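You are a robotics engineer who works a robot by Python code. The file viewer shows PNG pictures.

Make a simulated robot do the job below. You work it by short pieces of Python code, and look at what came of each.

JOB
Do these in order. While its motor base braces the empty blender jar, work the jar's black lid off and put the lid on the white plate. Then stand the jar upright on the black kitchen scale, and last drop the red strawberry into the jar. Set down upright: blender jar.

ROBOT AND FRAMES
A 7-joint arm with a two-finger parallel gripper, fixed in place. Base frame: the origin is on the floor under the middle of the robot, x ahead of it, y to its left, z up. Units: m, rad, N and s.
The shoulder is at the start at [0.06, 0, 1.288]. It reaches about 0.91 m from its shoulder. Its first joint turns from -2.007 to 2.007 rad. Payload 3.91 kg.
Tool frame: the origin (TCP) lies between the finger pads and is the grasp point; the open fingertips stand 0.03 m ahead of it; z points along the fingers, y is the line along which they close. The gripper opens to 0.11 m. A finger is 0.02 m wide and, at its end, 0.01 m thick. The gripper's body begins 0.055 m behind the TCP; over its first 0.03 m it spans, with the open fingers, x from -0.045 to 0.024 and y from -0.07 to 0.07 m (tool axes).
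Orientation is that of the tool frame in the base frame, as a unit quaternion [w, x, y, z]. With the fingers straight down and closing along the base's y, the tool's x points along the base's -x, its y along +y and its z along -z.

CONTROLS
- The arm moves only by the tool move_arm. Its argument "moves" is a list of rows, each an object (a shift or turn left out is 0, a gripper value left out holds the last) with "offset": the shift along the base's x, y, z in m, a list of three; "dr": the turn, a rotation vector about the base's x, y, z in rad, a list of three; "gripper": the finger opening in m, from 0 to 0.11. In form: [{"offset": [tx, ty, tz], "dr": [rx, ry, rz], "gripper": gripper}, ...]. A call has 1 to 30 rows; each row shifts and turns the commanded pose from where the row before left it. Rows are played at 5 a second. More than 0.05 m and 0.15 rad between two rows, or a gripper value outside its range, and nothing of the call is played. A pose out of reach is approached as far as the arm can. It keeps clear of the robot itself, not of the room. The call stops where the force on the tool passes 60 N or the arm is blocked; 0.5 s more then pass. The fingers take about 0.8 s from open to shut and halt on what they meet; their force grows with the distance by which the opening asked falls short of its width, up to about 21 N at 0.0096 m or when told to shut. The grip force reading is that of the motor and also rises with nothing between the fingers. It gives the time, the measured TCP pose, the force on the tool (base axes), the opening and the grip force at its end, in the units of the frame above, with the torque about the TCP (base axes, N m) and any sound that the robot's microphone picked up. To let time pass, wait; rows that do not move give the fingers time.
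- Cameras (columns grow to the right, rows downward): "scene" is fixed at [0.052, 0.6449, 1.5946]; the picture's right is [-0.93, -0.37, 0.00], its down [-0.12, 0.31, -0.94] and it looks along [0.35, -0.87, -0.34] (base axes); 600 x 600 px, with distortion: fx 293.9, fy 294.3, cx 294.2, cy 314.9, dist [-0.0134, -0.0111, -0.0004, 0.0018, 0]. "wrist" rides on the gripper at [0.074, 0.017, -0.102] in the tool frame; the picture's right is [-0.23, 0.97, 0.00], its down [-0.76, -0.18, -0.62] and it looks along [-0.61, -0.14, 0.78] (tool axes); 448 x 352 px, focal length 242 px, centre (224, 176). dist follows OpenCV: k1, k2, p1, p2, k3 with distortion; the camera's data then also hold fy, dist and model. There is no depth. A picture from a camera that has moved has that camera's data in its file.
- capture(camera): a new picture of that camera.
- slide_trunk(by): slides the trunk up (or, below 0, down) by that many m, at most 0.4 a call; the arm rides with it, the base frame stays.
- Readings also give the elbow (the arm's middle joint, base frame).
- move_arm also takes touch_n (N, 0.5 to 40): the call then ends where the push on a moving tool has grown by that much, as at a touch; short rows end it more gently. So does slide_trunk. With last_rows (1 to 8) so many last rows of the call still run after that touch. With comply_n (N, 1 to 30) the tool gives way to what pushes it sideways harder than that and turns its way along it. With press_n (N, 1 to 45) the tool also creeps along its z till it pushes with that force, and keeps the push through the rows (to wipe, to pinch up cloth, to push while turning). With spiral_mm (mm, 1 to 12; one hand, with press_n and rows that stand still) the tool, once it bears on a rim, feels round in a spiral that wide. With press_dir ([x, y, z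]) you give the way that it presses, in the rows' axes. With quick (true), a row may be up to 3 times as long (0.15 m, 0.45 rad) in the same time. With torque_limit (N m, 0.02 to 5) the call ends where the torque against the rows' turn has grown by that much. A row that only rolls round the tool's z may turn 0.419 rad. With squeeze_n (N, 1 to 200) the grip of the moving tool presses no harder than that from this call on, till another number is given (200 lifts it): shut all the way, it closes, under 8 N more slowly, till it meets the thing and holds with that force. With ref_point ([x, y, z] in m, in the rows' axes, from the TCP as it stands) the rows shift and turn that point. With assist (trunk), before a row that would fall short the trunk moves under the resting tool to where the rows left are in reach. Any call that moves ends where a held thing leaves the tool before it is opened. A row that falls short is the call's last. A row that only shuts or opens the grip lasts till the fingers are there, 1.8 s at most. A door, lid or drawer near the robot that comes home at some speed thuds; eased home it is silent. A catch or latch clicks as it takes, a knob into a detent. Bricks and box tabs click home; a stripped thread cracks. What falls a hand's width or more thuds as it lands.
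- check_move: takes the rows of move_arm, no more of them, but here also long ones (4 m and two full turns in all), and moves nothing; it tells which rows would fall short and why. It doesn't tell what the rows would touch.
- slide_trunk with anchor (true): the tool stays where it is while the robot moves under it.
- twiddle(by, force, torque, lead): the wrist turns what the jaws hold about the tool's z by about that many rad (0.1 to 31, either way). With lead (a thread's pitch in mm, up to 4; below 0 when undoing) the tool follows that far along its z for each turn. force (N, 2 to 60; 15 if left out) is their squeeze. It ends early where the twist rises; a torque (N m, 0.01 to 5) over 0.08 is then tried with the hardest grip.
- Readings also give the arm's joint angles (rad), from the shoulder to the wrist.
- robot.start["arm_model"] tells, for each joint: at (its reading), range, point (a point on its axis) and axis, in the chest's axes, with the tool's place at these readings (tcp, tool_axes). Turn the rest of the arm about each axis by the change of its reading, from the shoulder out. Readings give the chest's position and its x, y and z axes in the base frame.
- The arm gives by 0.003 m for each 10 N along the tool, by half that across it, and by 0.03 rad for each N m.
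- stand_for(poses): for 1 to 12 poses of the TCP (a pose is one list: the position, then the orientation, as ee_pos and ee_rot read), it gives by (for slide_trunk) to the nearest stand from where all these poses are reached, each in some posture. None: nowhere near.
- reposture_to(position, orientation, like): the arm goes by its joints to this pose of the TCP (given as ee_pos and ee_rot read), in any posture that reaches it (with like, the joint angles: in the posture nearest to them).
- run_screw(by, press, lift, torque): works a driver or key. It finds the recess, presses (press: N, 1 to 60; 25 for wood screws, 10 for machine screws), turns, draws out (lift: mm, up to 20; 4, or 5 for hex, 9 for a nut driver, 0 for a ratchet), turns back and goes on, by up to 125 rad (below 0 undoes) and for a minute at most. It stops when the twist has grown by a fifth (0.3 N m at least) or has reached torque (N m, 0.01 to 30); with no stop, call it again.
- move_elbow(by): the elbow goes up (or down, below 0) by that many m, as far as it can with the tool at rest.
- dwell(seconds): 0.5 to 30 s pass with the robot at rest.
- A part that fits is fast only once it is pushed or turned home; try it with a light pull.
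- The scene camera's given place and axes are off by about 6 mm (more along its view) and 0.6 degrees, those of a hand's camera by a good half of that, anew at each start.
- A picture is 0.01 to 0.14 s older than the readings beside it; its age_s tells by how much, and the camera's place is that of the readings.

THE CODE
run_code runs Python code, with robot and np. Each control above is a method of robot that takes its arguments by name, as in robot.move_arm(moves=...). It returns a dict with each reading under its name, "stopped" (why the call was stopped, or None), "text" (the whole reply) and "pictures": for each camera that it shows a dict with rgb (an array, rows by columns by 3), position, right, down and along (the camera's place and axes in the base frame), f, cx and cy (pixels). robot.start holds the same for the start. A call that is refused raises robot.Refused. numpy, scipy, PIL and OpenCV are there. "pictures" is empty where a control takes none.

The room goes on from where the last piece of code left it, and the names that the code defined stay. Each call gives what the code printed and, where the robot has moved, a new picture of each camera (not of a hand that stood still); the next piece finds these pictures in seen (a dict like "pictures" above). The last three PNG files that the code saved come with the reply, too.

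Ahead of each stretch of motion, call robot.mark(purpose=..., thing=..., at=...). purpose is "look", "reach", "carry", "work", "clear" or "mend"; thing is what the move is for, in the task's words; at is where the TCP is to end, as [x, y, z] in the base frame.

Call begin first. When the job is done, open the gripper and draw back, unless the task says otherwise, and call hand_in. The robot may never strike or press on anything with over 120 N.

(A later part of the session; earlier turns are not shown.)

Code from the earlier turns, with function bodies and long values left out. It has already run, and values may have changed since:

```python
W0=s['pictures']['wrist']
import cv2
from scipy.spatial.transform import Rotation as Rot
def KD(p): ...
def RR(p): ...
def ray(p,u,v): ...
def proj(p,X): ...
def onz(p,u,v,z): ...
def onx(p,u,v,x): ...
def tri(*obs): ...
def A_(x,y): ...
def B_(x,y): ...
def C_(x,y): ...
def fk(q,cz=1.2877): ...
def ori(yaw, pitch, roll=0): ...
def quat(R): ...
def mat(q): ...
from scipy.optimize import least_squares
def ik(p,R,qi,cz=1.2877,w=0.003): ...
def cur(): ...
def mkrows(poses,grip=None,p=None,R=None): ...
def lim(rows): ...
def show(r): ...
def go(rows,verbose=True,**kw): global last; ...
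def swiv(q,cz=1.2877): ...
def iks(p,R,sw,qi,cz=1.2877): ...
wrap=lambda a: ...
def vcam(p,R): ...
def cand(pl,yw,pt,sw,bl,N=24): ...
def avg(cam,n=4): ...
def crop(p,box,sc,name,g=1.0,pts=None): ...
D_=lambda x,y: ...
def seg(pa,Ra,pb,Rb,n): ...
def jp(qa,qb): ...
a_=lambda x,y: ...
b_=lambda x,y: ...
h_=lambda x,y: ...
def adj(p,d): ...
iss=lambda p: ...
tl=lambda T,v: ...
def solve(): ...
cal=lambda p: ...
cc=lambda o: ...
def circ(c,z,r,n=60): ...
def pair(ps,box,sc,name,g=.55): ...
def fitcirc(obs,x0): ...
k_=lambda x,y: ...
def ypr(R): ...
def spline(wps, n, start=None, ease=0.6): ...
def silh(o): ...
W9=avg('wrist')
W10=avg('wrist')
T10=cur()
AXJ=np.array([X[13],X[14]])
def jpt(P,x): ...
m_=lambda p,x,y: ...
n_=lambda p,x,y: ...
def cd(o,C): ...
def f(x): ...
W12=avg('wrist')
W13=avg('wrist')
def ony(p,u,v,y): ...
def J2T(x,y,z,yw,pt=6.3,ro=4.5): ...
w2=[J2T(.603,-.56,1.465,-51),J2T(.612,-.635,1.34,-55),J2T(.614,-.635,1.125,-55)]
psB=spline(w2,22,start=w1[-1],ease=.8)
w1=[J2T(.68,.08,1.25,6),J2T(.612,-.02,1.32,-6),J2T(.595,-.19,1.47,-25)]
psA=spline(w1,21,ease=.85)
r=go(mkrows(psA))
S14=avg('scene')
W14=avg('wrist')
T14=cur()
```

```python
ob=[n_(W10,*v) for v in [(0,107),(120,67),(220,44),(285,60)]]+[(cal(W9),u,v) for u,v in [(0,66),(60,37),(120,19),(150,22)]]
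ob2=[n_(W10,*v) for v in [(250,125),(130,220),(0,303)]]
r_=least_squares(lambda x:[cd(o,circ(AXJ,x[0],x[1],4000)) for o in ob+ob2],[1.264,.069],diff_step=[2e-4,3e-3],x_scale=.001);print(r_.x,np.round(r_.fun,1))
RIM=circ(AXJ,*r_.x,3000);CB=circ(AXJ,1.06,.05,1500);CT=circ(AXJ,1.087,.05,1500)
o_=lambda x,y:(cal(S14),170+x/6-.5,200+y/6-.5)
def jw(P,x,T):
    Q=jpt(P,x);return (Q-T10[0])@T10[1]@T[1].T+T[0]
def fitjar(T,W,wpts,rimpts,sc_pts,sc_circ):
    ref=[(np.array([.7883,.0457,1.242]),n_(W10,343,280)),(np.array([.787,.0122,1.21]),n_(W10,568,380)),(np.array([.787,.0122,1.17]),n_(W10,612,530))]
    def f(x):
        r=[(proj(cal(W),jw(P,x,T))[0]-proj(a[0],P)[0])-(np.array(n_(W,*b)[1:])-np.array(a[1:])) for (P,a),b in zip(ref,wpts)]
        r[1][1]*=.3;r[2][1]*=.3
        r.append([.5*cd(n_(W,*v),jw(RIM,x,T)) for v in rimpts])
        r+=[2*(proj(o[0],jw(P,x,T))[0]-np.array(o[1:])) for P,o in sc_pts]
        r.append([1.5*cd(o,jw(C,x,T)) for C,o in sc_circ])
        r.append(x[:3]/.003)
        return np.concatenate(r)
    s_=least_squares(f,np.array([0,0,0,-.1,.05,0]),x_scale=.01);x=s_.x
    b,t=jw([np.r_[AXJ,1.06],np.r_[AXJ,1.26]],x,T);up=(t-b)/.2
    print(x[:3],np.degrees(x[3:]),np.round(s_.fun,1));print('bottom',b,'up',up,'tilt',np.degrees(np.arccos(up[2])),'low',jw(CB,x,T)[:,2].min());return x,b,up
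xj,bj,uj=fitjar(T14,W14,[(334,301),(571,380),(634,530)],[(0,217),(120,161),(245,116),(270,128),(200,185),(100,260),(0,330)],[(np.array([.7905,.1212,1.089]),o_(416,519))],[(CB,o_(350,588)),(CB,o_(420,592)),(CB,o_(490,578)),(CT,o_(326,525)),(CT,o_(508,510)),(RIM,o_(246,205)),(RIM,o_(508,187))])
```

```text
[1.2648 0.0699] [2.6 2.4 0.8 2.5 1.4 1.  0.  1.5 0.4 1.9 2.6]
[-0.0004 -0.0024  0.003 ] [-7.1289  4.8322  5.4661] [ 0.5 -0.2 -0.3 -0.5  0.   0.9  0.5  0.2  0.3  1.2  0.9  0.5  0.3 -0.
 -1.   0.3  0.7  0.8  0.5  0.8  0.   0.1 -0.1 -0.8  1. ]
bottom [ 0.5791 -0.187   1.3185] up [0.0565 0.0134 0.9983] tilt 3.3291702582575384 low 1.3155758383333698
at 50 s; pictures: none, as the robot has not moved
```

```python
p,R=cur();Rup=Rot.from_rotvec(np.cross(uj,[0,0,1])).as_matrix()@R;print(ypr(R),ypr(Rup))
BT=R.T@(bj-p)
_,pt_,ro_=ypr(R);_,pu,ru=ypr(Rup)
Re=ori(-56,pu,ru);pe=np.array([.613,-.635,.965])-Re@BT;print(pe)
w2=[[.512,-.42,1.478,-40,pt_,ro_],[.512,-.61,1.46,-51,pt_,ro_],[pe[0],pe[1],1.34,-56,pt_,ro_],list(pe)+[-56,pu,ru]]
psB=spline(w2,30,ease=.85);print(lim(mkrows(psB)))
c=robot.check_move(moves=mkrows(psB))['text'];print(c)
if c.startswith('every'):
    r=go(mkrows(psB))
S15=avg('scene');W15=avg('wrist');T15=cur()
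pair([W14,W15],(0,10,300,240),2.6,'b.png',.6);crop(S15,(235,270,335,370),10,'a.png',.7)
```

```text
(np.float64(-25.140896358907078), np.float64(6.622409132109986), np.float64(4.346229314034388)) (np.float64(-24.94869573988908), np.float64(4.012687944305433), np.float64(6.419375750909922))
[ 0.5154 -0.6815  1.1116]
(30, np.float64(0.03906035441743026), np.float64(0.03850840234205853))
every row is in reach
clock: 57.1
ee_pos: [0.5151, -0.6813, 1.1117]
ee_rot: [0.285, 0.625, -0.378, 0.621]
ft_force: [-0.1, -0.9, -7.5]
torque: [-0.34, 0.61, -0.02]
finger_gap: 0.0207
grasp_force: 20.9
joint angles: [0.578, 1.539, -0.939, 1.117, 0.225, -0.747, -2.218]
elbow: [0.3672, -0.2378, 1.2765]
joints allow a turn about the tool's z of: [6.283, -1.571]
trunk travel left (down, up): [-0.873, 0.117]
chest position: [0.0016, -0.0017, 1.2877]
chest axes: [[1.0, 0.0, -0.0008], [0.0, 1.0, 0.0007], [0.0008, -0.0007, 1.0]]
at 57 s; pictures: scene, wrist, b.png, a.png
```

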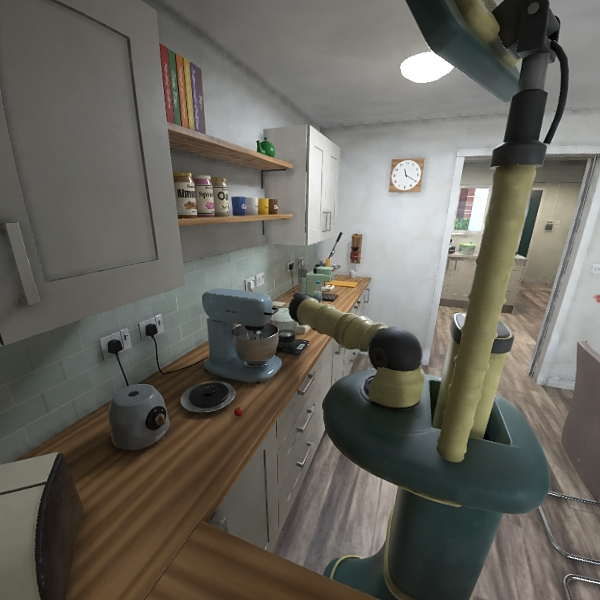

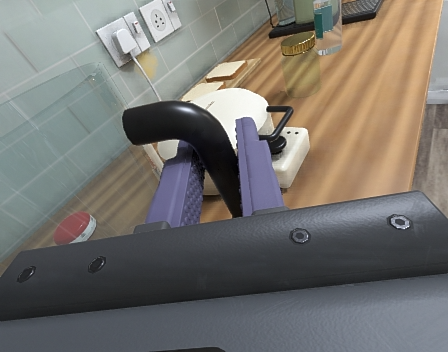

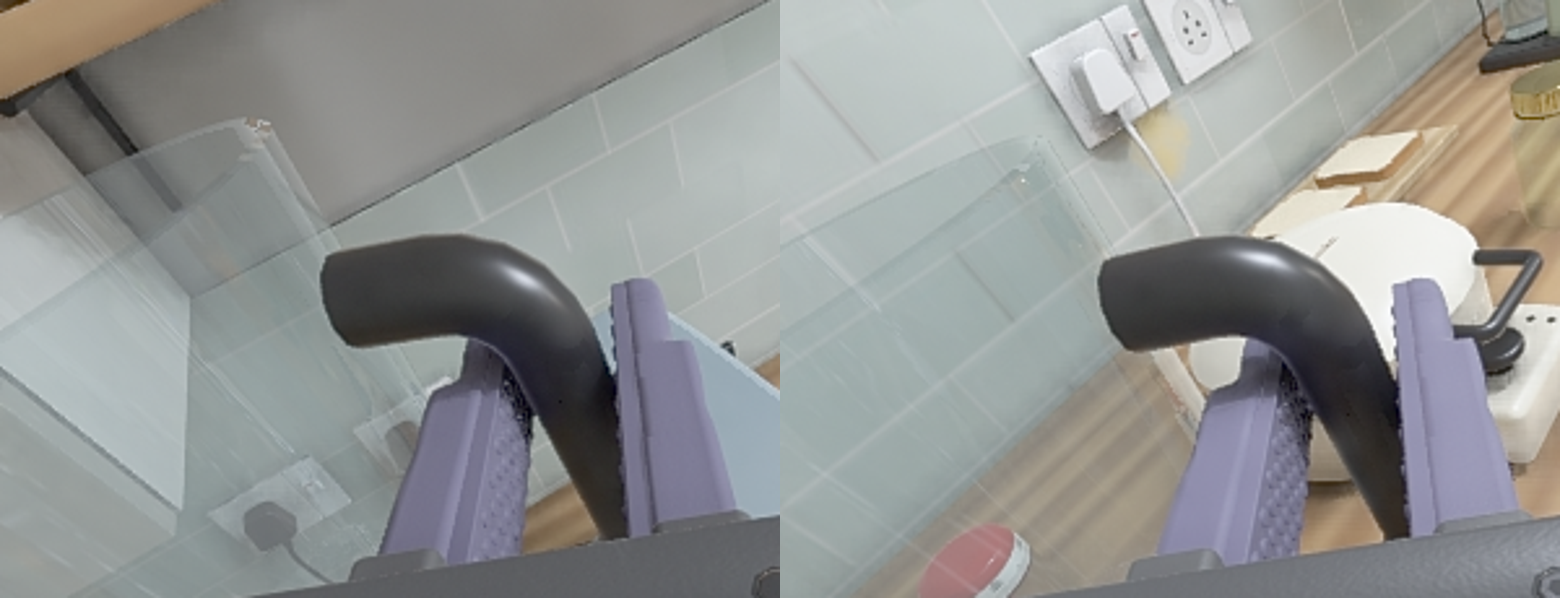

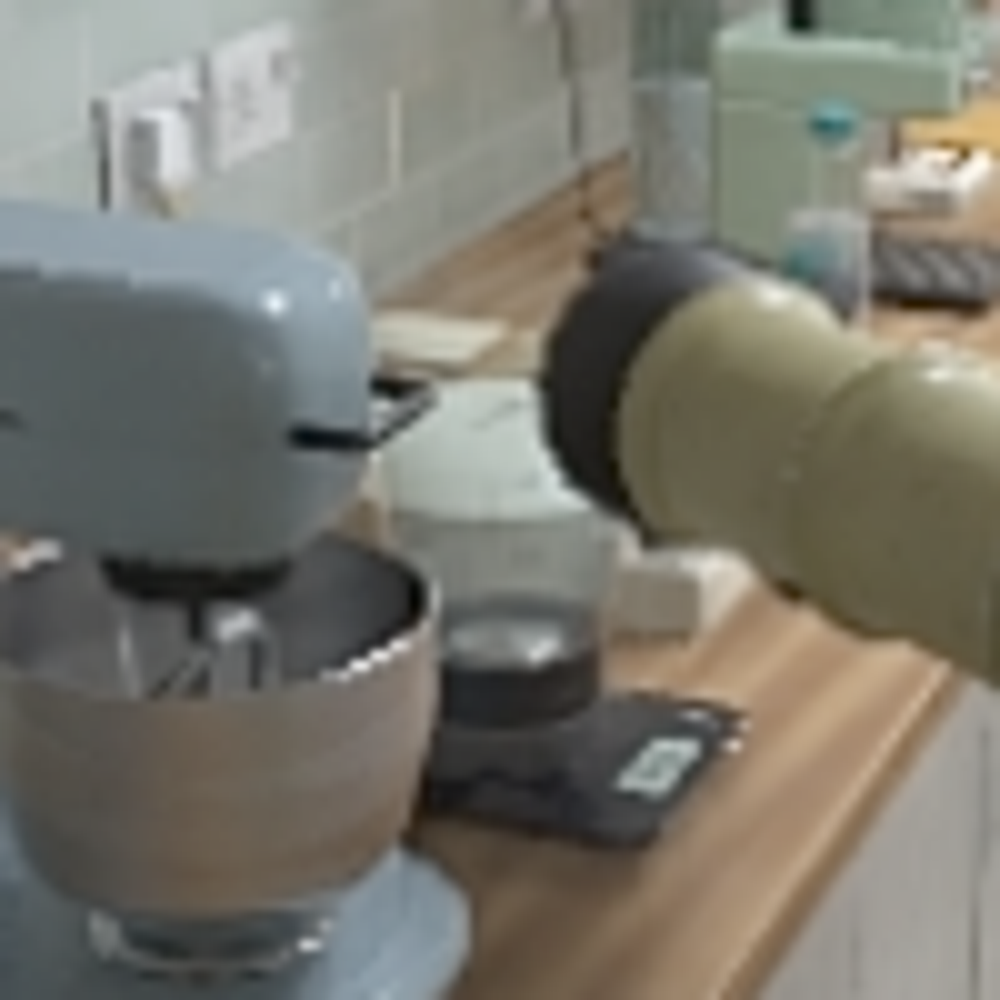

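```python
q_=lambda S,x,y:(cal(S),235+x/10-.5,270+y/10-.5)
xj,bj,uj=fitjar(T15,W15,[(331,305),(572,380),(639,530)],[(0,245),(120,186),(240,136),(262,140),(200,195),(100,262),(0,328)],[(np.array([.7905,.1212,1.089]),q_(S15,500,640))],[(CB,q_(S15,500,730)),(CB,q_(S15,560,721)),(CT,q_(S15,601,640))])
SC=np.array([[.4946,-.5477,.93],[.4915,-.7103,.93],[.7084,-.7202,.93],[.7071,-.5529,.93]])
crop(cal(W0),(110,100,200,180),11,'a.png',.55,np.r_[SC,circ(bj,.93,.05)])
```

```text
[-0.0011 -0.0035  0.0033] [-8.549   6.8054  8.3691] [ 0.6  0.1 -0.5 -0.9  0.1  1.   0.4  0.2  0.3  0.9  0.1  0.2  0.1 -0.1
 -1.1  0.6  0.7  0.7 -0.4 -1.2  1.1]
bottom [ 0.6032 -0.6274  0.9627] up [ 0.035  -0.0134  0.9993] tilt 2.1500938759141053 low 0.960849232817449
at 57 s; pictures: a.png
```

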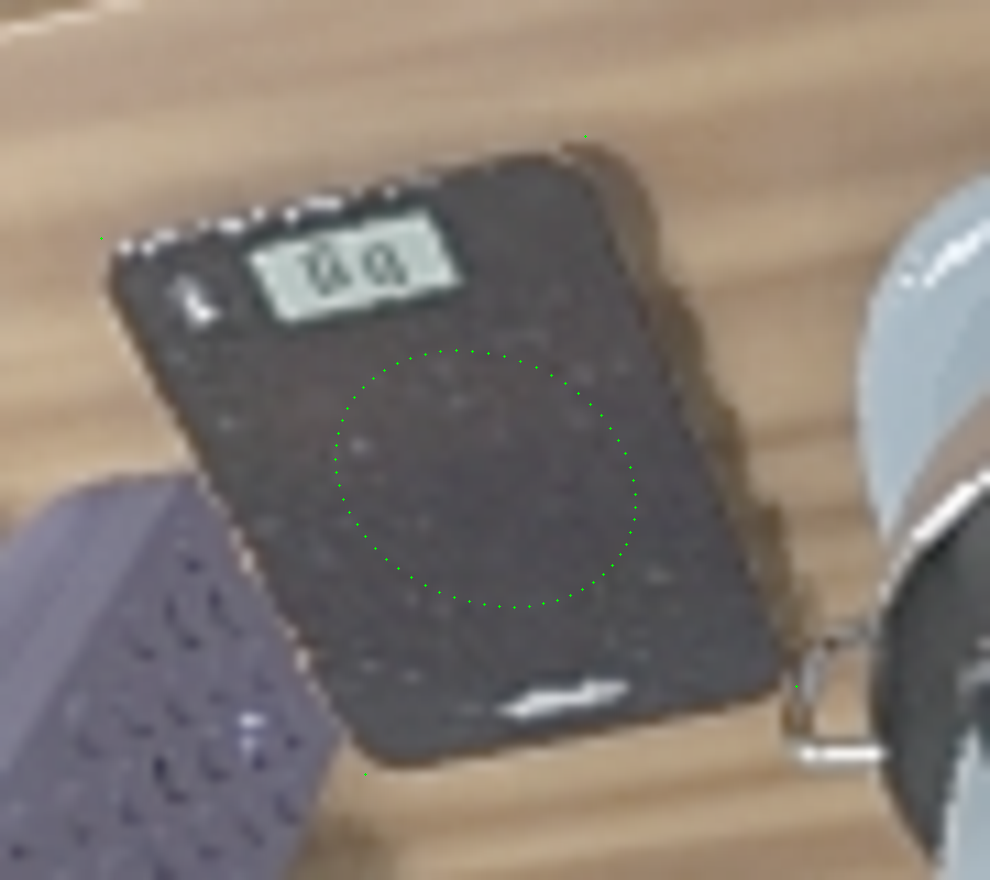

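```python
rv=np.cross(uj,[0,0,1])*.7
rows=[{'offset':[.001,-.0011,-.006],'dr':(rv/4).tolist()}]*4+[{'offset':[0,0,-.002]}]*12
r=go(rows,touch_n=6)
S16=avg('scene');W16=avg('wrist');T16=cur()
pair([W15,W16],(0,10,300,240),2.6,'b.png',.6);crop(cal(S16),(235,270,335,370),10,'a.png',.7,np.r_[SC,circ([.611,-.633],.93,.05)])
```

```text
clock: 60.5
ee_pos: [0.5176, -0.6865, 1.0763]
ee_rot: [0.285, 0.614, -0.379, 0.631]
ft_force: [0.5, -0.2, -5.0]
torque: [-0.29, 0.5, -0.01]
finger_gap: 0.0199
grasp_force: 21.2
joint angles: [0.614, 1.639, -0.941, 0.99, 0.346, -0.737, -2.279]
elbow: [0.3562, -0.2492, 1.2391]
joints allow a turn about the tool's z of: [6.283, -1.222]
trunk travel left (down, up): [-0.872, 0.118]
chest position: [0.0012, -0.0013, 1.2876]
chest axes: [[1.0, 0.0, -0.0004], [0.0, 1.0, 0.0004], [0.0004, -0.0004, 1.0]]
stopped in row 14: the force on the tool changed by as much as was asked; the commanded pose now lies on the row's line, as far along as the tool got
at 61 s; pictures: scene, wrist, b.png, a.png
```

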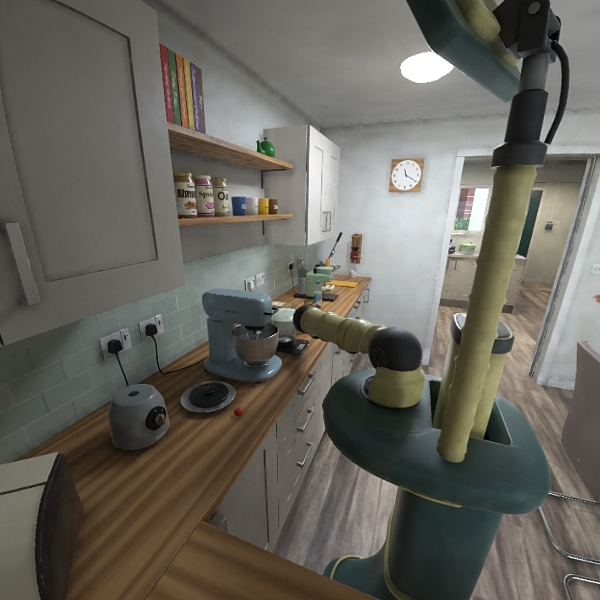

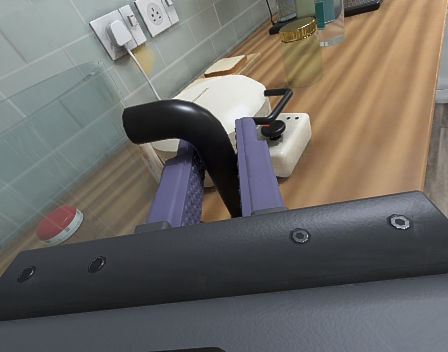

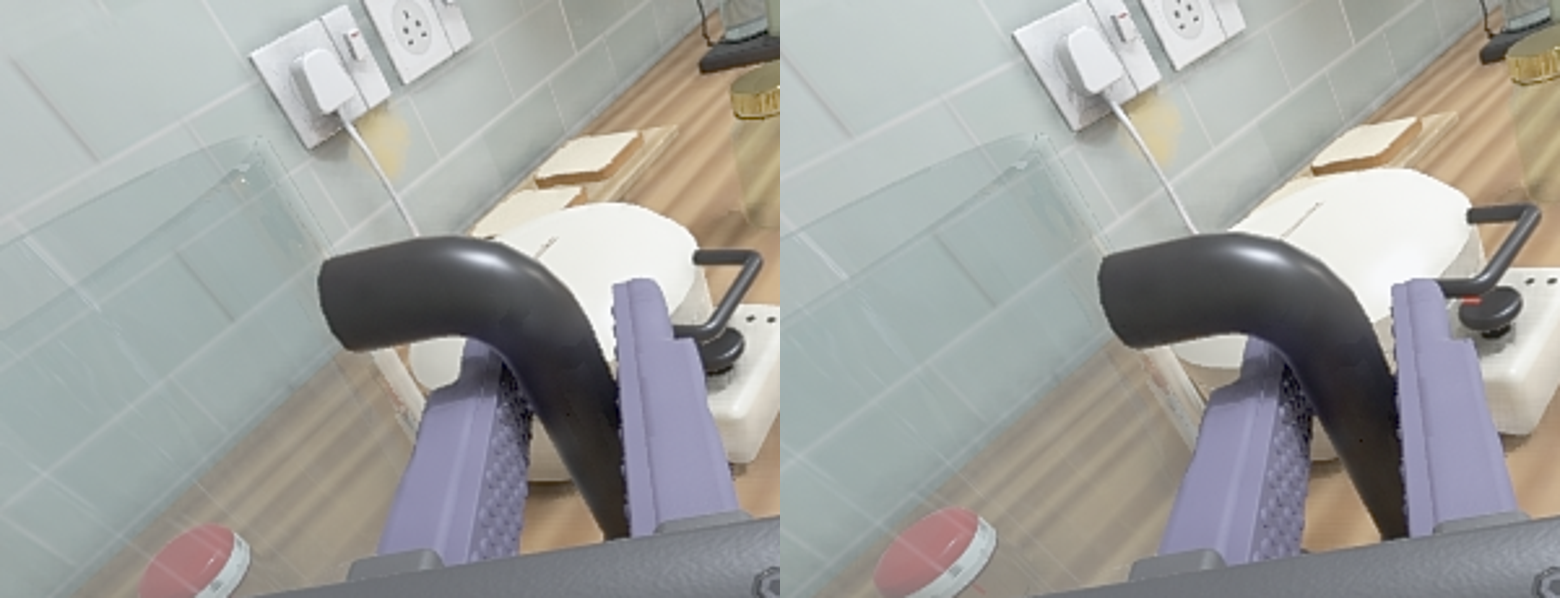

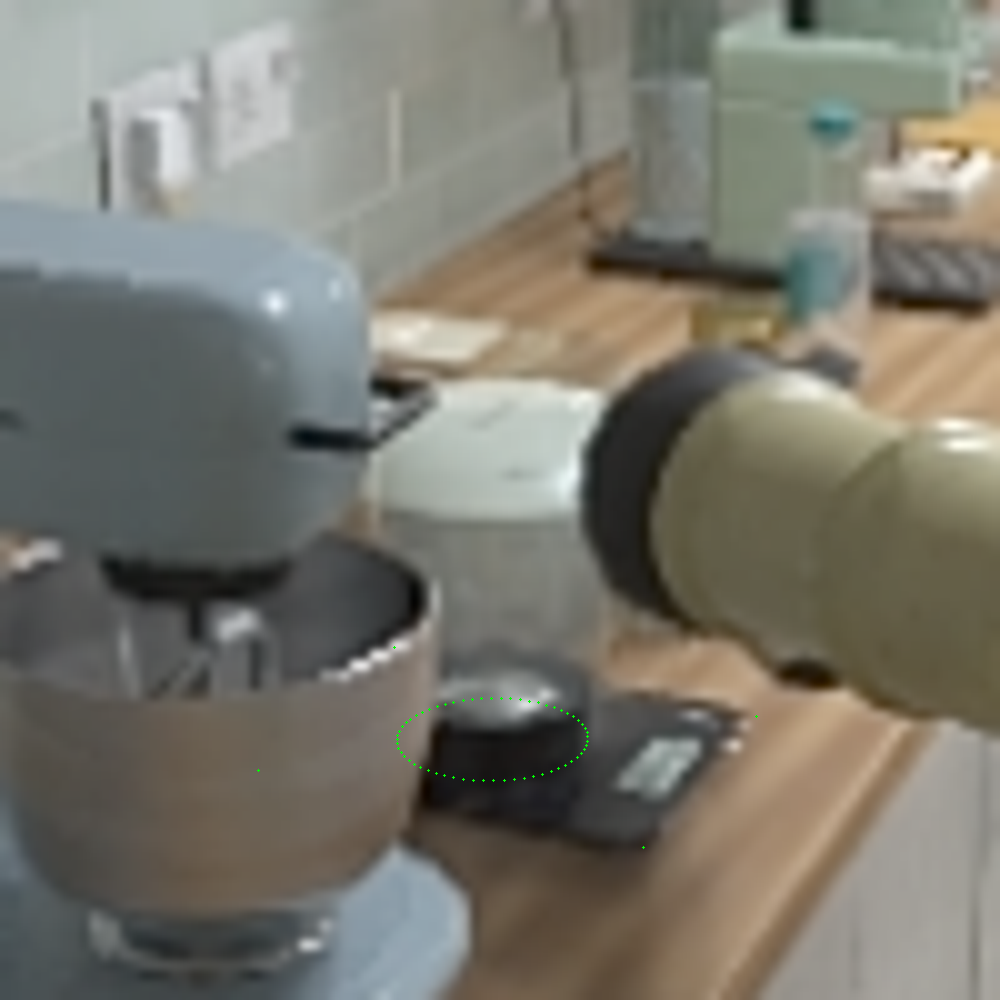

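```python
r=go([{'offset':[0,0,-.0015]},{},{}])
robot.mark(purpose='clear',thing="blender jar",at=[.475,-.63,1.08])
r=go([{'gripper':.032}])
S17=avg('scene');W17=avg('wrist');T17=cur()
pair([W16,W17],(0,10,300,240),2.6,'b.png',.6)
print(tri(cc(B_(440,295)),cc(C_(497,404))),tri(cc(B_(405,320)),cc(C_(563,392))))
print(ypr(cur()[1]))
SB=np.array([.547,-.079,.921]);Rs=ori(-10,55);pps=SB-.10*Rs[:,2]
p,R=cur();y_=ypr(R)
ws=[list(p-.07*R[:,2])+list(y_),[.425,-.50,1.09,-48,18,3],[.415,-.28,1.07,-30,42,0],list(pps)+[-10,55,0]]
ps=spline(ws,22,ease=.7);print(lim(mkrows(ps)))
for p,R in ps: print(np.round(p+.03*R[:,2],3),np.round(p+R@[0,-.07,-.055],3),np.round(p+R@[.09,0,-.1],3),np.round(p-.205*R[:,2],3))
print(robot.check_move(moves=mkrows(ps+[(SB-.02*Rs[:,2],Rs)]))['text'])
```

```text
clock: 61.2
ee_pos: [0.5173, -0.6861, 1.0763]
ee_rot: [0.285, 0.613, -0.379, 0.632]
ft_force: [-1.4, -0.6, -2.7]
mean force: [-1.22, -0.25, -3.41]
torque: [-0.37, 0.52, -0.02]
finger_gap: 0.0199
grasp_force: 21.6
joint angles: [0.614, 1.639, -0.941, 0.991, 0.347, -0.738, -2.281]
elbow: [0.3562, -0.2492, 1.2391]
joints allow a turn about the tool's z of: [6.283, -1.222]
trunk travel left (down, up): [-0.872, 0.118]
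chest position: [0.0011, -0.0012, 1.2877]
chest axes: [[1.0, 0.0, -0.0003], [0.0, 1.0, 0.0004], [0.0003, -0.0004, 1.0]]
clock: 63.5
ee_pos: [0.5189, -0.6868, 1.075]
ee_rot: [0.284, 0.614, -0.378, 0.632]
ft_force: [-0.9, -0.1, -0.1]
mean force: [-0.28, 0.08, -0.78]
torque: [-0.03, -0.04, -0.01]
finger_gap: 0.0323
grasp_force: 0.1
joint angles: [0.616, 1.642, -0.941, 0.983, 0.347, -0.733, -2.281]
elbow: [0.3573, -0.2484, 1.2408]
joints allow a turn about the tool's z of: [6.283, -1.222]
trunk travel left (down, up): [-0.872, 0.118]
chest position: [0.0006, -0.0003, 1.2875]
chest axes: [[1.0, 0.0, -0.0002], [0.0, 1.0, 0.0002], [0.0002, -0.0002, 1.0]]
(array([ 0.5427, -0.4133,  1.1996]), [0.0003, 0.0003]) (array([ 0.5421, -0.3435,  1.2009]), [0.001, 0.001])
(np.float64(-55.81549569098332), np.float64(2.281065778448449), np.float64(7.420332271942403))
(22, np.float64(0.03975584742817527), np.float64(0.10468924597826657))
[ 0.527 -0.701  1.074] [ 0.537 -0.592  1.087] [ 0.447 -0.603  1.169] [ 0.396 -0.506  1.084]
[ 0.516 -0.685  1.075] [ 0.526 -0.576  1.087] [ 0.435 -0.587  1.169] [ 0.384 -0.49   1.084]
[ 0.503 -0.664  1.076] [ 0.512 -0.555  1.088] [ 0.422 -0.566  1.17 ] [ 0.371 -0.47   1.085]
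[ 0.489 -0.641  1.077] [ 0.499 -0.532  1.09 ] [ 0.409 -0.543  1.172] [ 0.357 -0.447  1.088]
[ 0.475 -0.614  1.079] [ 0.483 -0.505  1.094] [ 0.396 -0.52   1.179] [ 0.34  -0.423  1.099]
[ 0.461 -0.584  1.081] [ 0.466 -0.476  1.1  ] [ 0.385 -0.498  1.189] [ 0.32  -0.399  1.117]
[ 0.449 -0.551  1.082] [ 0.451 -0.444  1.107] [ 0.378 -0.475  1.2  ] [ 0.303 -0.376  1.138]
[ 0.444 -0.516  1.08 ] [ 0.442 -0.41   1.111] [ 0.377 -0.449  1.207] [ 0.294 -0.351  1.155]
[ 0.441 -0.477  1.077] [ 0.436 -0.373  1.113] [ 0.379 -0.42   1.211] [ 0.288 -0.324  1.169]
[ 0.439 -0.437  1.073] [ 0.43  -0.335  1.113] [ 0.383 -0.39   1.213] [ 0.284 -0.298  1.181]
[ 0.437 -0.396  1.067] [ 0.425 -0.296  1.113] [ 0.388 -0.358  1.212] [ 0.282 -0.271  1.192]
[ 0.436 -0.354  1.06 ] [ 0.42  -0.258  1.111] [ 0.394 -0.325  1.21 ] [ 0.281 -0.245  1.2  ]
[ 0.435 -0.314  1.054] [ 0.416 -0.22   1.109] [ 0.4   -0.292  1.206] [ 0.282 -0.219  1.205]
[ 0.435 -0.275  1.047] [ 0.414 -0.184  1.105] [ 0.406 -0.259  1.202] [ 0.284 -0.193  1.208]
[ 0.439 -0.239  1.039] [ 0.416 -0.15   1.1  ] [ 0.416 -0.227  1.195] [ 0.292 -0.168  1.207]
[ 0.448 -0.204  1.029] [ 0.422 -0.118  1.092] [ 0.43  -0.197  1.186] [ 0.303 -0.144  1.204]
[ 0.459 -0.173  1.019] [ 0.431 -0.089  1.084] [ 0.446 -0.168  1.176] [ 0.317 -0.122  1.199]
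[ 0.471 -0.144  1.008] [ 0.441 -0.062  1.075] [ 0.461 -0.142  1.166] [ 0.332 -0.102  1.193]
[ 0.483 -0.12   0.998] [ 0.451 -0.039  1.066] [ 0.476 -0.118  1.156] [ 0.346 -0.084  1.186]
[ 0.493 -0.099  0.99 ] [ 0.459 -0.02   1.059] [ 0.489 -0.098  1.148] [ 0.358 -0.069  1.18 ]
[ 0.501 -0.083  0.983] [ 0.467 -0.005  1.052] [ 0.5   -0.083  1.141] [ 0.368 -0.057  1.175]
[ 0.507 -0.072  0.978] [0.472 0.005 1.048] [ 0.507 -0.072  1.136] [ 0.375 -0.049  1.171]
every row is in reach
at 63 s; pictures: scene, wrist, b.png
```

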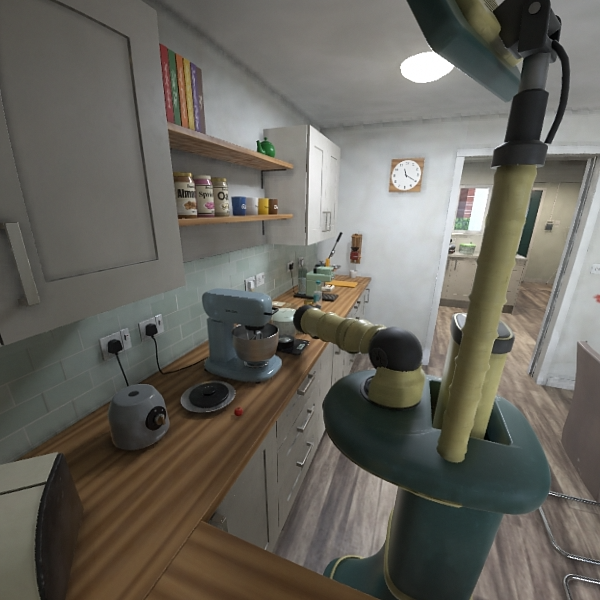

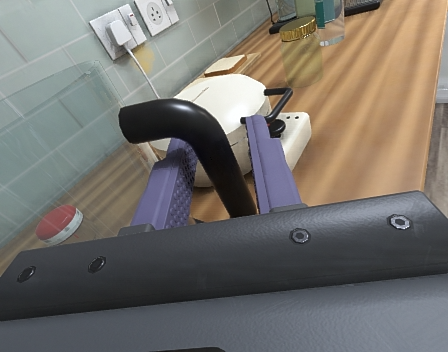

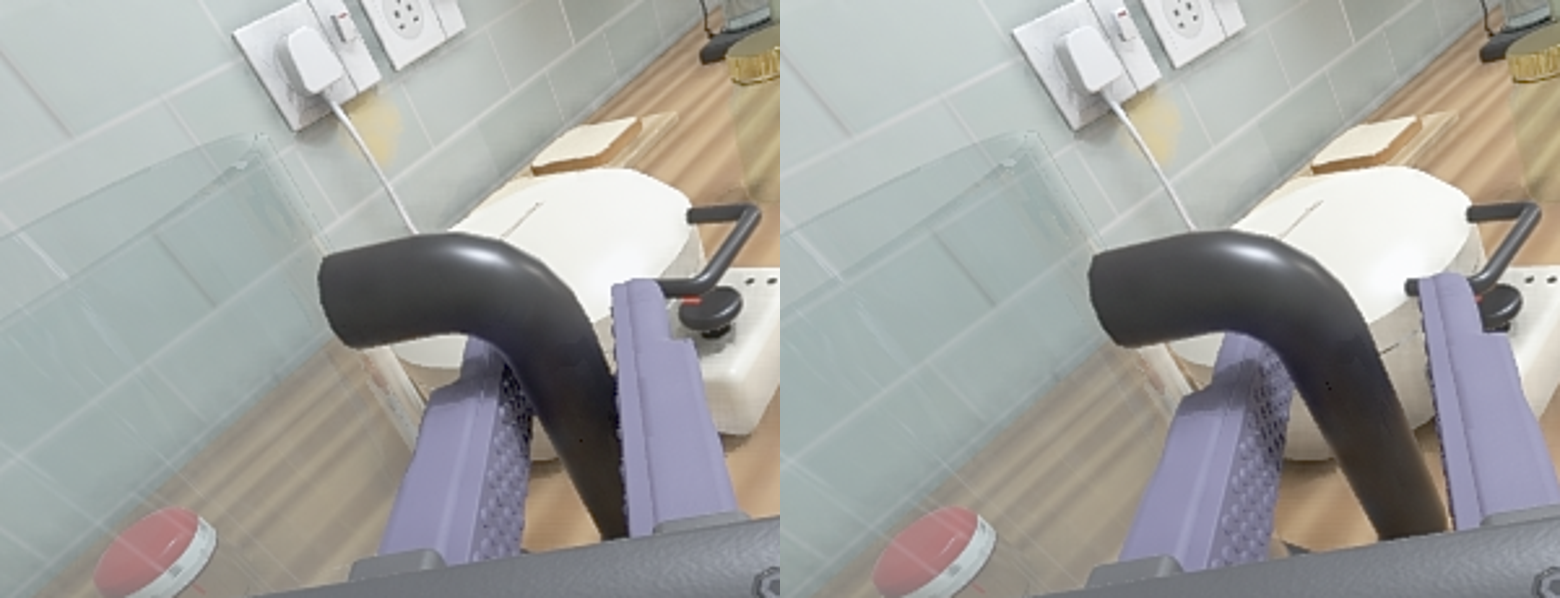

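```python
p,R=cur();y_=ypr(R)
ws[0]=list(p-.07*R[:,2]+[0,0,-.007])+list(y_)
ps=spline(ws,22,ease=.7)
robot.mark(purpose='clear',thing="blender jar",at=ps[3][0].tolist())
rows=mkrows(ps,grip=[None]*6+[.06]*16)
r=go(rows[:4],verbose=False);print(r['stopped'],r['ft_force'])
robot.mark(purpose='reach',thing="red strawberry",at=(SB-.02*Rs[:,2]).tolist())
r=go(rows[4:])
S18=avg('scene');W18=avg('wrist');T18=cur()
s_=crop(cal(W18),(150,90,310,220),7,'b.png',.8,[SB]);crop(cal(S18),(235,270,335,370),10,'a.png',.7,np.r_[SC,circ([.611,-.633],.927,.05),circ([.611,-.633],1.132,.07)])
```

```text
None [0.1, 0.0, -0.5]
clock: 68.7
ee_pos: [0.4901, -0.0663, 1.0015]
ee_rot: [0.029, 0.95, -0.082, 0.3]
ft_force: [0.7, 0.4, 0.5]
torque: [0.02, 0.0, -0.01]
finger_gap: 0.0602
grasp_force: 0.1
joint angles: [-0.557, 1.234, -0.819, 2.375, -0.497, -1.007, -2.115]
elbow: [0.3921, 0.1725, 1.3922]
joints allow a turn about the tool's z of: [6.283, -1.571]
trunk travel left (down, up): [-0.872, 0.118]
chest position: [0.0005, 0.0, 1.2875]
chest axes: [[1.0, 0.0, -0.0002], [0.0, 1.0, 0.0], [0.0002, 0.0, 1.0]]
at 69 s; pictures: scene, wrist, b.png, a.png
```

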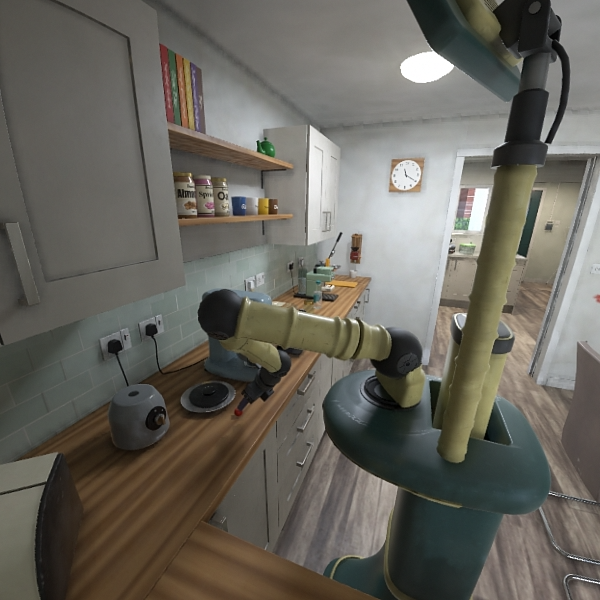

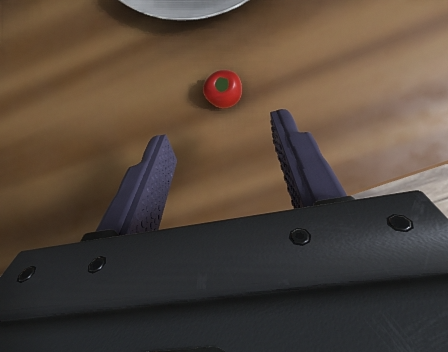

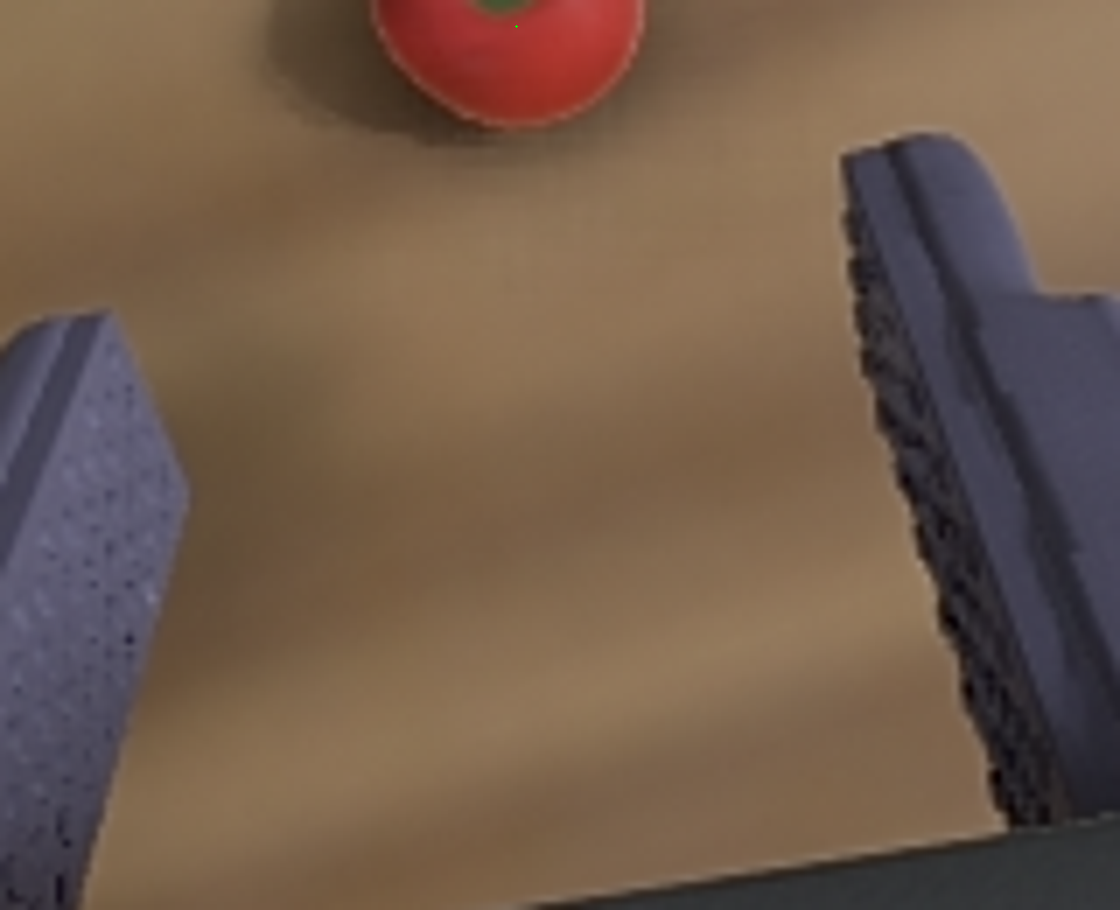

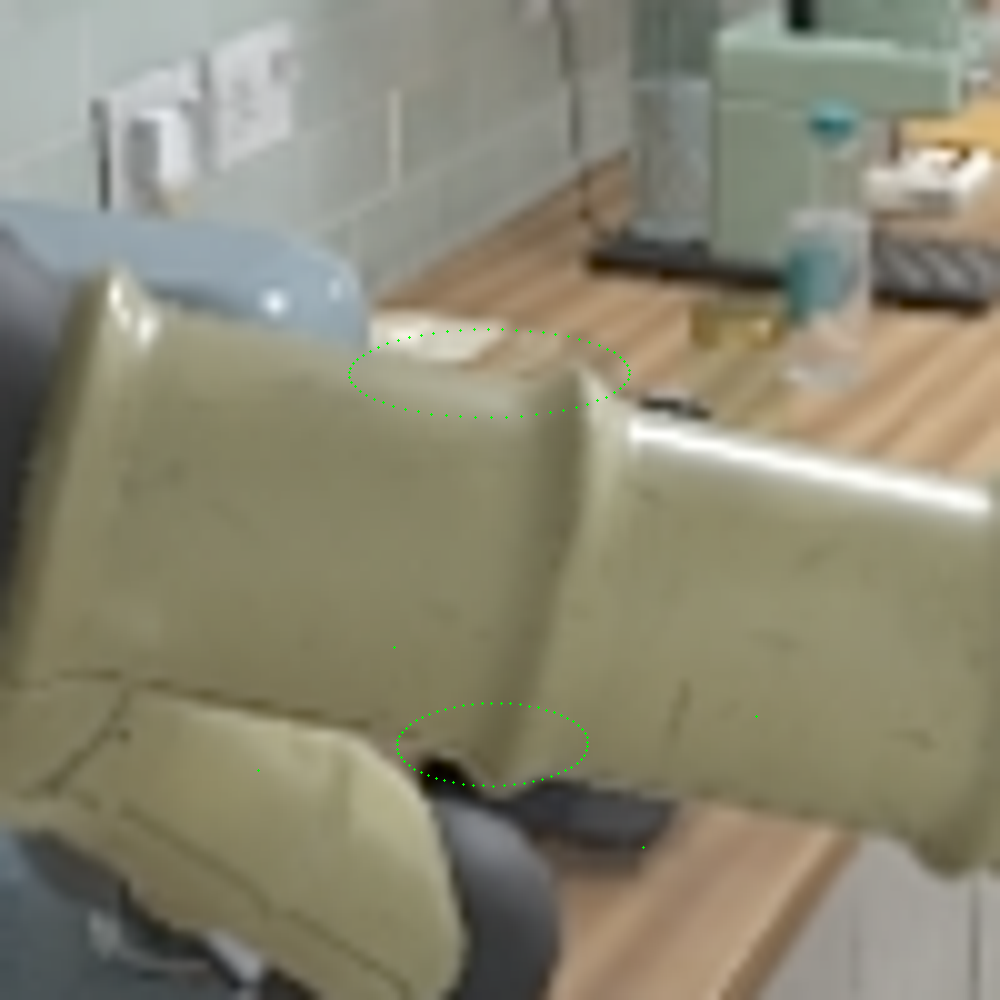

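```python
def redc(p,box):
    a=np.asarray(p['rgb'],float)[box[1]:box[3],box[0]:box[2]]
    m=((a[...,0]>1.9*a[...,1])&(a[...,0]>50)).astype(np.uint8)
    h=cv2.convexHull(cv2.findNonZero(m));m2=np.zeros_like(m);cv2.fillConvexPoly(m2,h,1);v,u=np.nonzero(m2)
    print(u.max()-u.min()+1,v.max()-v.min()+1);return (cal(p),u.mean()+box[0],v.mean()+box[1])
o1=redc(W18,(195,60,255,120));o2=redc(S14,(228,402,250,422));o3=redc(W0,(292,85,314,105))
SB,e=tri(o1,o1,o1,o2,o3);print(SB,e,40/241.9*((SB-o1[0]['position'])@o1[0]['along']))
print(tri((cal(W18),221.7,84.8),cc(A_(844,540))))
crop(cal(S14),(226,400,252,424),36,'a.png',.8,np.r_[circ(SB,.905,.003),circ(SB,SB[2],.016)])
```

```text
39 39
9 8
11 9
[ 0.5503 -0.08    0.9176] [0.001, 0.001, 0.001, 0.0016, 0.0016] 0.032932888022091426
(array([ 0.548 , -0.0808,  0.9352]), [0.001, 0.001])
at 69 s; pictures: a.png
```

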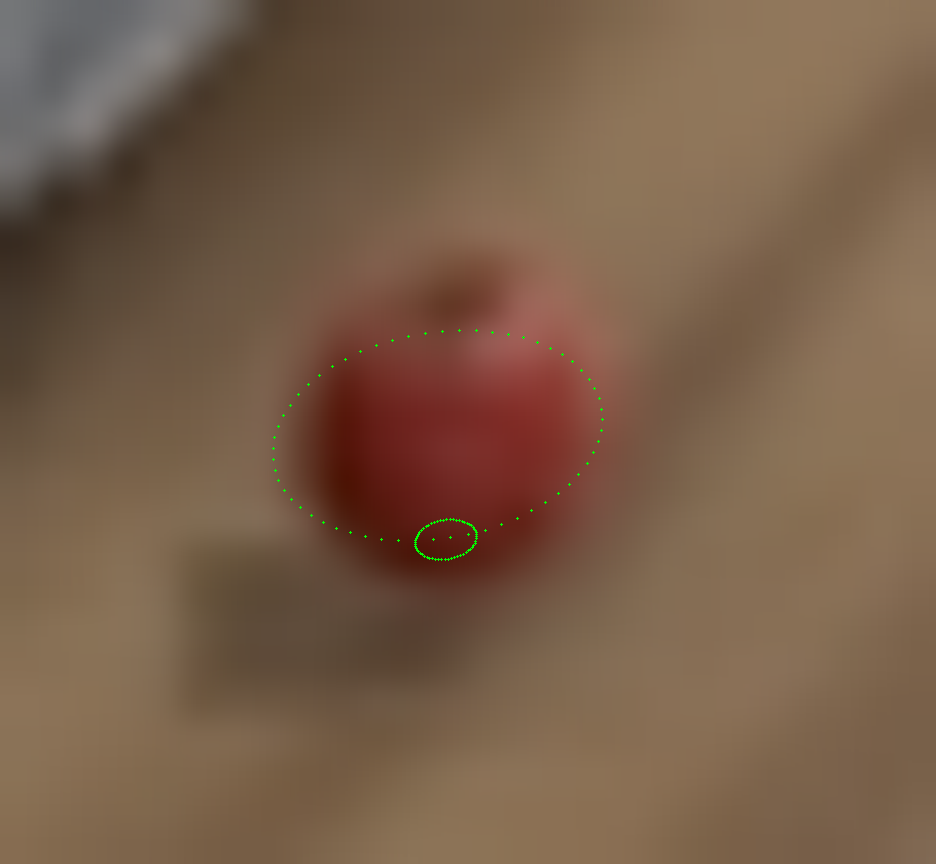

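```python
SB=np.array([.549,-.0808,.921]);pgs=SB-.019*Rs[:,2]
p,R=cur()
ps=[(p+(pgs-p)*t,Rs) for t in (.2,.45,.7,.88,1)]
r=go(mkrows(ps,grip=.052))
if r['stopped'] is None and abs(r['ft_force'][2])<4:
    r=go([{'gripper':0.0},{},{}],squeeze_n=4)
W19=avg('wrist');crop(cal(W19),(150,90,310,220),6,'b.png',.8,[SB])
```

```text
clock: 70.1
ee_pos: [0.5346, -0.0806, 0.9411]
ee_rot: [0.026, 0.951, -0.083, 0.298]
ft_force: [-6.1, 2.4, 16.6]
torque: [-0.06, 0.12, -0.01]
finger_gap: 0.0515
grasp_force: 0.1
joint angles: [-0.478, 1.379, -0.759, 2.136, -0.471, -0.934, -2.058]
elbow: [0.416, 0.1526, 1.336]
joints allow a turn about the tool's z of: [6.283, -1.571]
trunk travel left (down, up): [-0.872, 0.118]
chest position: [-0.0015, 0.0003, 1.2879]
chest axes: [[1.0, 0.0, 0.002], [0.0, 1.0, -0.0005], [-0.002, 0.0005, 1.0]]
at 70 s; pictures: scene, wrist, b.png
```

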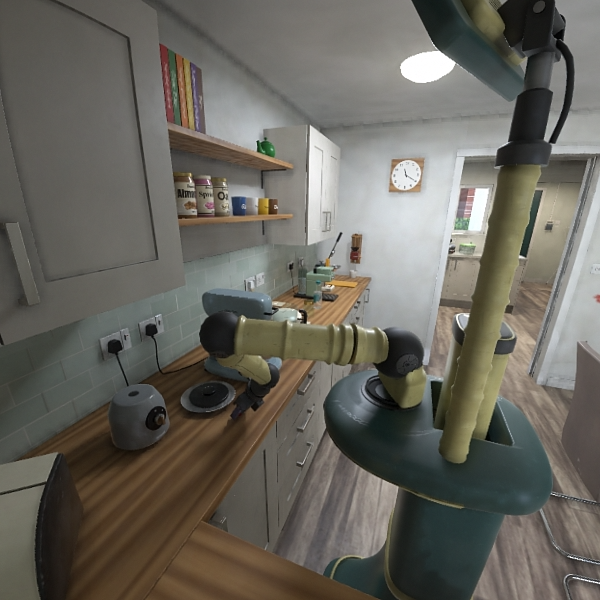

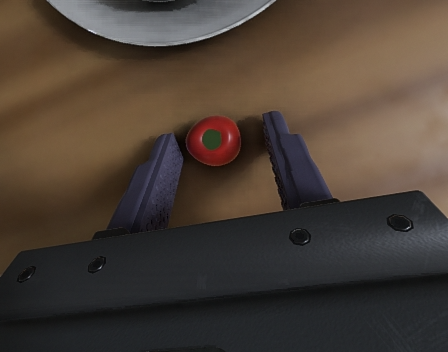

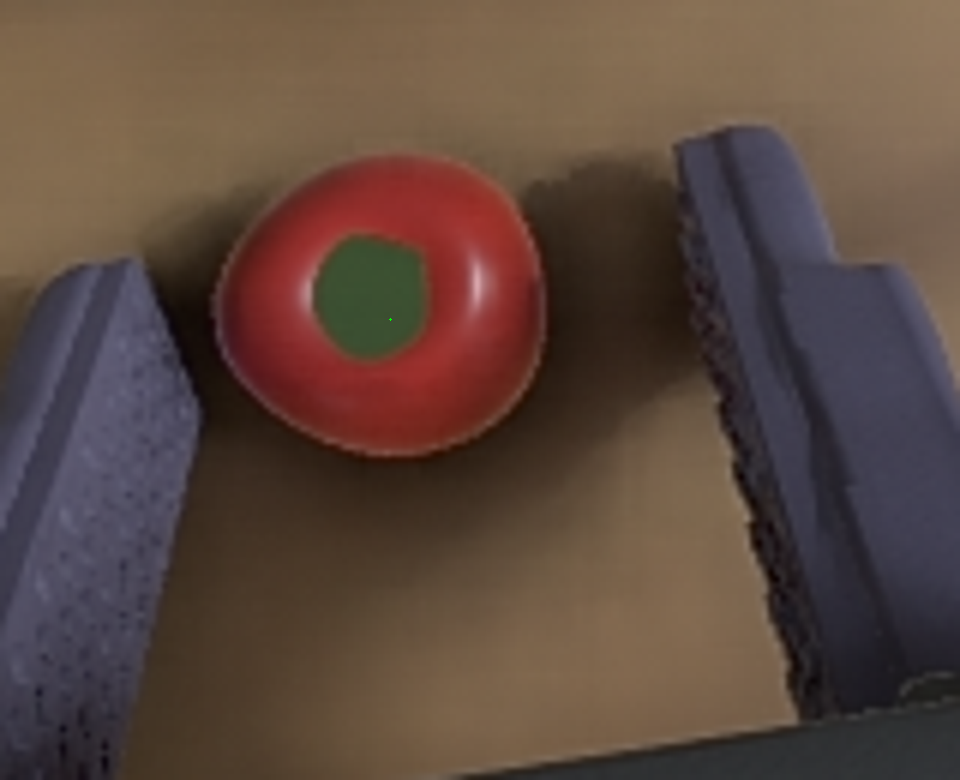

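```python
robot.mark(purpose='mend',thing="red strawberry",at=[.54,-.0785,.943])
r=go([{'offset':[.001,.002,.007]},{},{}])
if abs(r['mean force'][2])<2:
    robot.mark(purpose='reach',thing="red strawberry",at=[.54,-.0785,.943])
    r=go([{'gripper':0.0},{},{}],squeeze_n=4)
W19=avg('wrist');crop(cal(W19),(150,90,310,220),6,'b.png',.8,[SB])
```

```text
clock: 70.9
ee_pos: [0.5408, -0.0788, 0.9419]
ee_rot: [0.025, 0.951, -0.082, 0.297]
ft_force: [0.8, 0.8, -0.4]
mean force: [0.18, -0.28, -0.26]
torque: [-0.01, -0.01, 0.03]
finger_gap: 0.0521
grasp_force: 0.0
joint angles: [-0.482, 1.367, -0.761, 2.133, -0.48, -0.923, -2.053]
elbow: [0.4126, 0.1552, 1.3375]
joints allow a turn about the tool's z of: [6.283, -1.571]
trunk travel left (down, up): [-0.872, 0.118]
chest position: [0.0006, -0.0002, 1.2871]
chest axes: [[1.0, 0.0, -0.0004], [0.0, 1.0, -0.0001], [0.0004, 0.0001, 1.0]]
clock: 73.2
ee_pos: [0.5409, -0.0777, 0.9423]
ee_rot: [0.025, 0.951, -0.082, 0.297]
ft_force: [-0.4, 0.7, 1.0]
mean force: [0.08, -0.35, 0.24]
torque: [0.01, -0.01, -0.01]
finger_gap: 0.0291
grasp_force: 3.4
joint angles: [-0.482, 1.365, -0.763, 2.135, -0.483, -0.923, -2.053]
elbow: [0.4126, 0.1552, 1.3375]
joints allow a turn about the tool's z of: [6.283, -1.571]
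trunk travel left (down, up): [-0.872, 0.118]
chest position: [0.0002, -0.0002, 1.2872]
chest axes: [[1.0, 0.0, -0.0001], [0.0, 1.0, 0.0], [0.0001, 0.0, 1.0]]
at 73 s; pictures: scene, wrist, b.png
```

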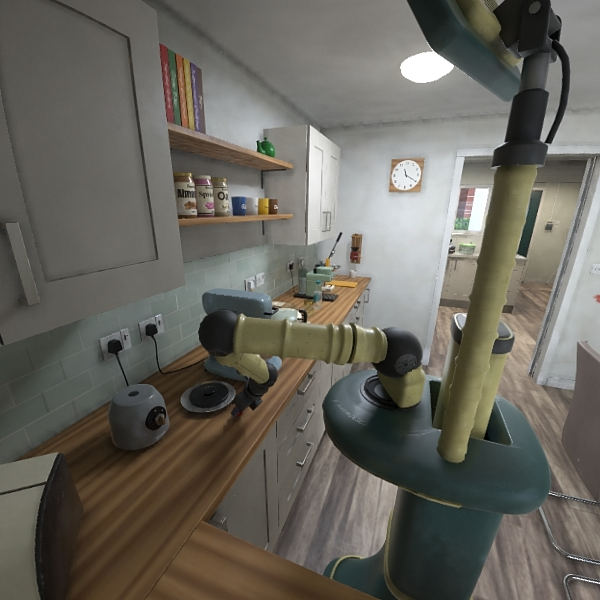

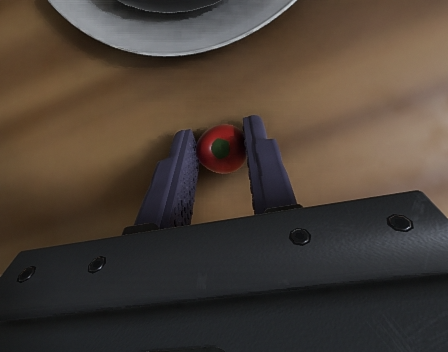

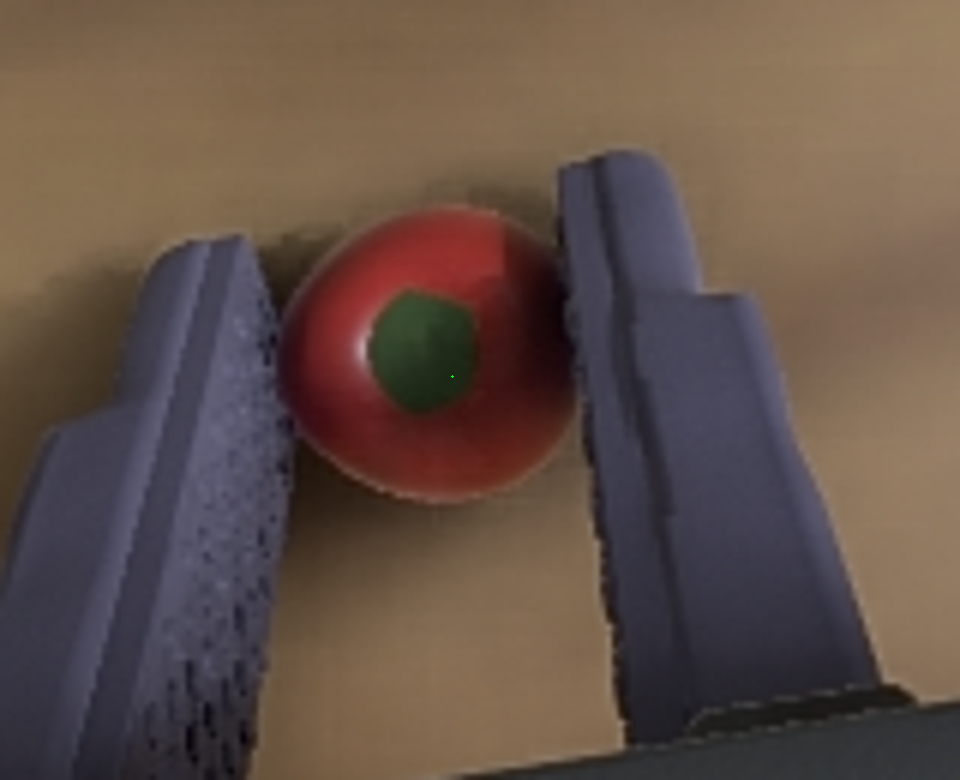

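```python
Rd=ori(-45,38);pd=np.array([.607,-.629,1.135])-.021*Rd[:,2]
ws=[[.515,-.09,1.02,-12,53],[.43,-.27,1.14,-30,45],[.435,-.49,1.22,-45,39],[.54,-.59,1.215,-45,38]]
ps=spline(ws,22,ease=.75);print(lim(mkrows(ps)))
MX=np.array([[x,y,z] for x in (.54,.6) for y in np.linspace(-.435,-.31,6) for z in np.linspace(1.15,1.28,6)]+[[.625+.115*np.cos(a),-.375+.115*np.sin(a),z] for a in np.linspace(0,6.28,30) for z in (.93,1,1.05,1.09)])
print(min(np.linalg.norm(MX-(p+R@np.array(v)),axis=1).min() for p,R in ps for v in [[0,-.03,.035],[.024,-.07,-.055],[-.03,-.07,-.055],[.024,-.07,-.1],[.09,0,-.095]]))
c=robot.check_move(moves=mkrows(ps+[(pd,Rd)]))['text'];print(c)
if c.startswith('every'):
    robot.mark(purpose='carry',thing="red strawberry",at=pd.tolist())
    r=go(mkrows(ps))
S20=avg('scene');W20=avg('wrist');T20=cur()
t_=crop(cal(W20),(70,0,380,230),4,'b.png',.9,np.r_[circ([.611,-.633],1.132,.07),circ([.611,-.633],.956,.029)]);crop(cal(S20),(235,260,345,370),9,'a.png',.7)
```

```text
(22, np.float64(0.046154647656446654), np.float64(0.06826688200662959))
0.049444675266897824
every row is in reach
clock: 78.2
ee_pos: [0.5401, -0.5908, 1.2153]
ee_rot: [0.168, 0.829, -0.346, 0.405]
ft_force: [0.8, 0.7, 0.1]
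torque: [0.01, -0.03, -0.01]
finger_gap: 0.0291
grasp_force: 2.8
joint angles: [0.429, 1.147, -1.028, 1.309, -1.206, -0.696, -1.316]
elbow: [0.3763, -0.1777, 1.4312]
joints allow a turn about the tool's z of: [4.538, -2.443]
trunk travel left (down, up): [-0.872, 0.118]
chest position: [-0.0001, 0.0004, 1.2875]
chest axes: [[1.0, 0.0, -0.0001], [0.0, 1.0, 0.0], [0.0001, 0.0, 1.0]]
at 78 s; pictures: scene, wrist, b.png, a.png
```

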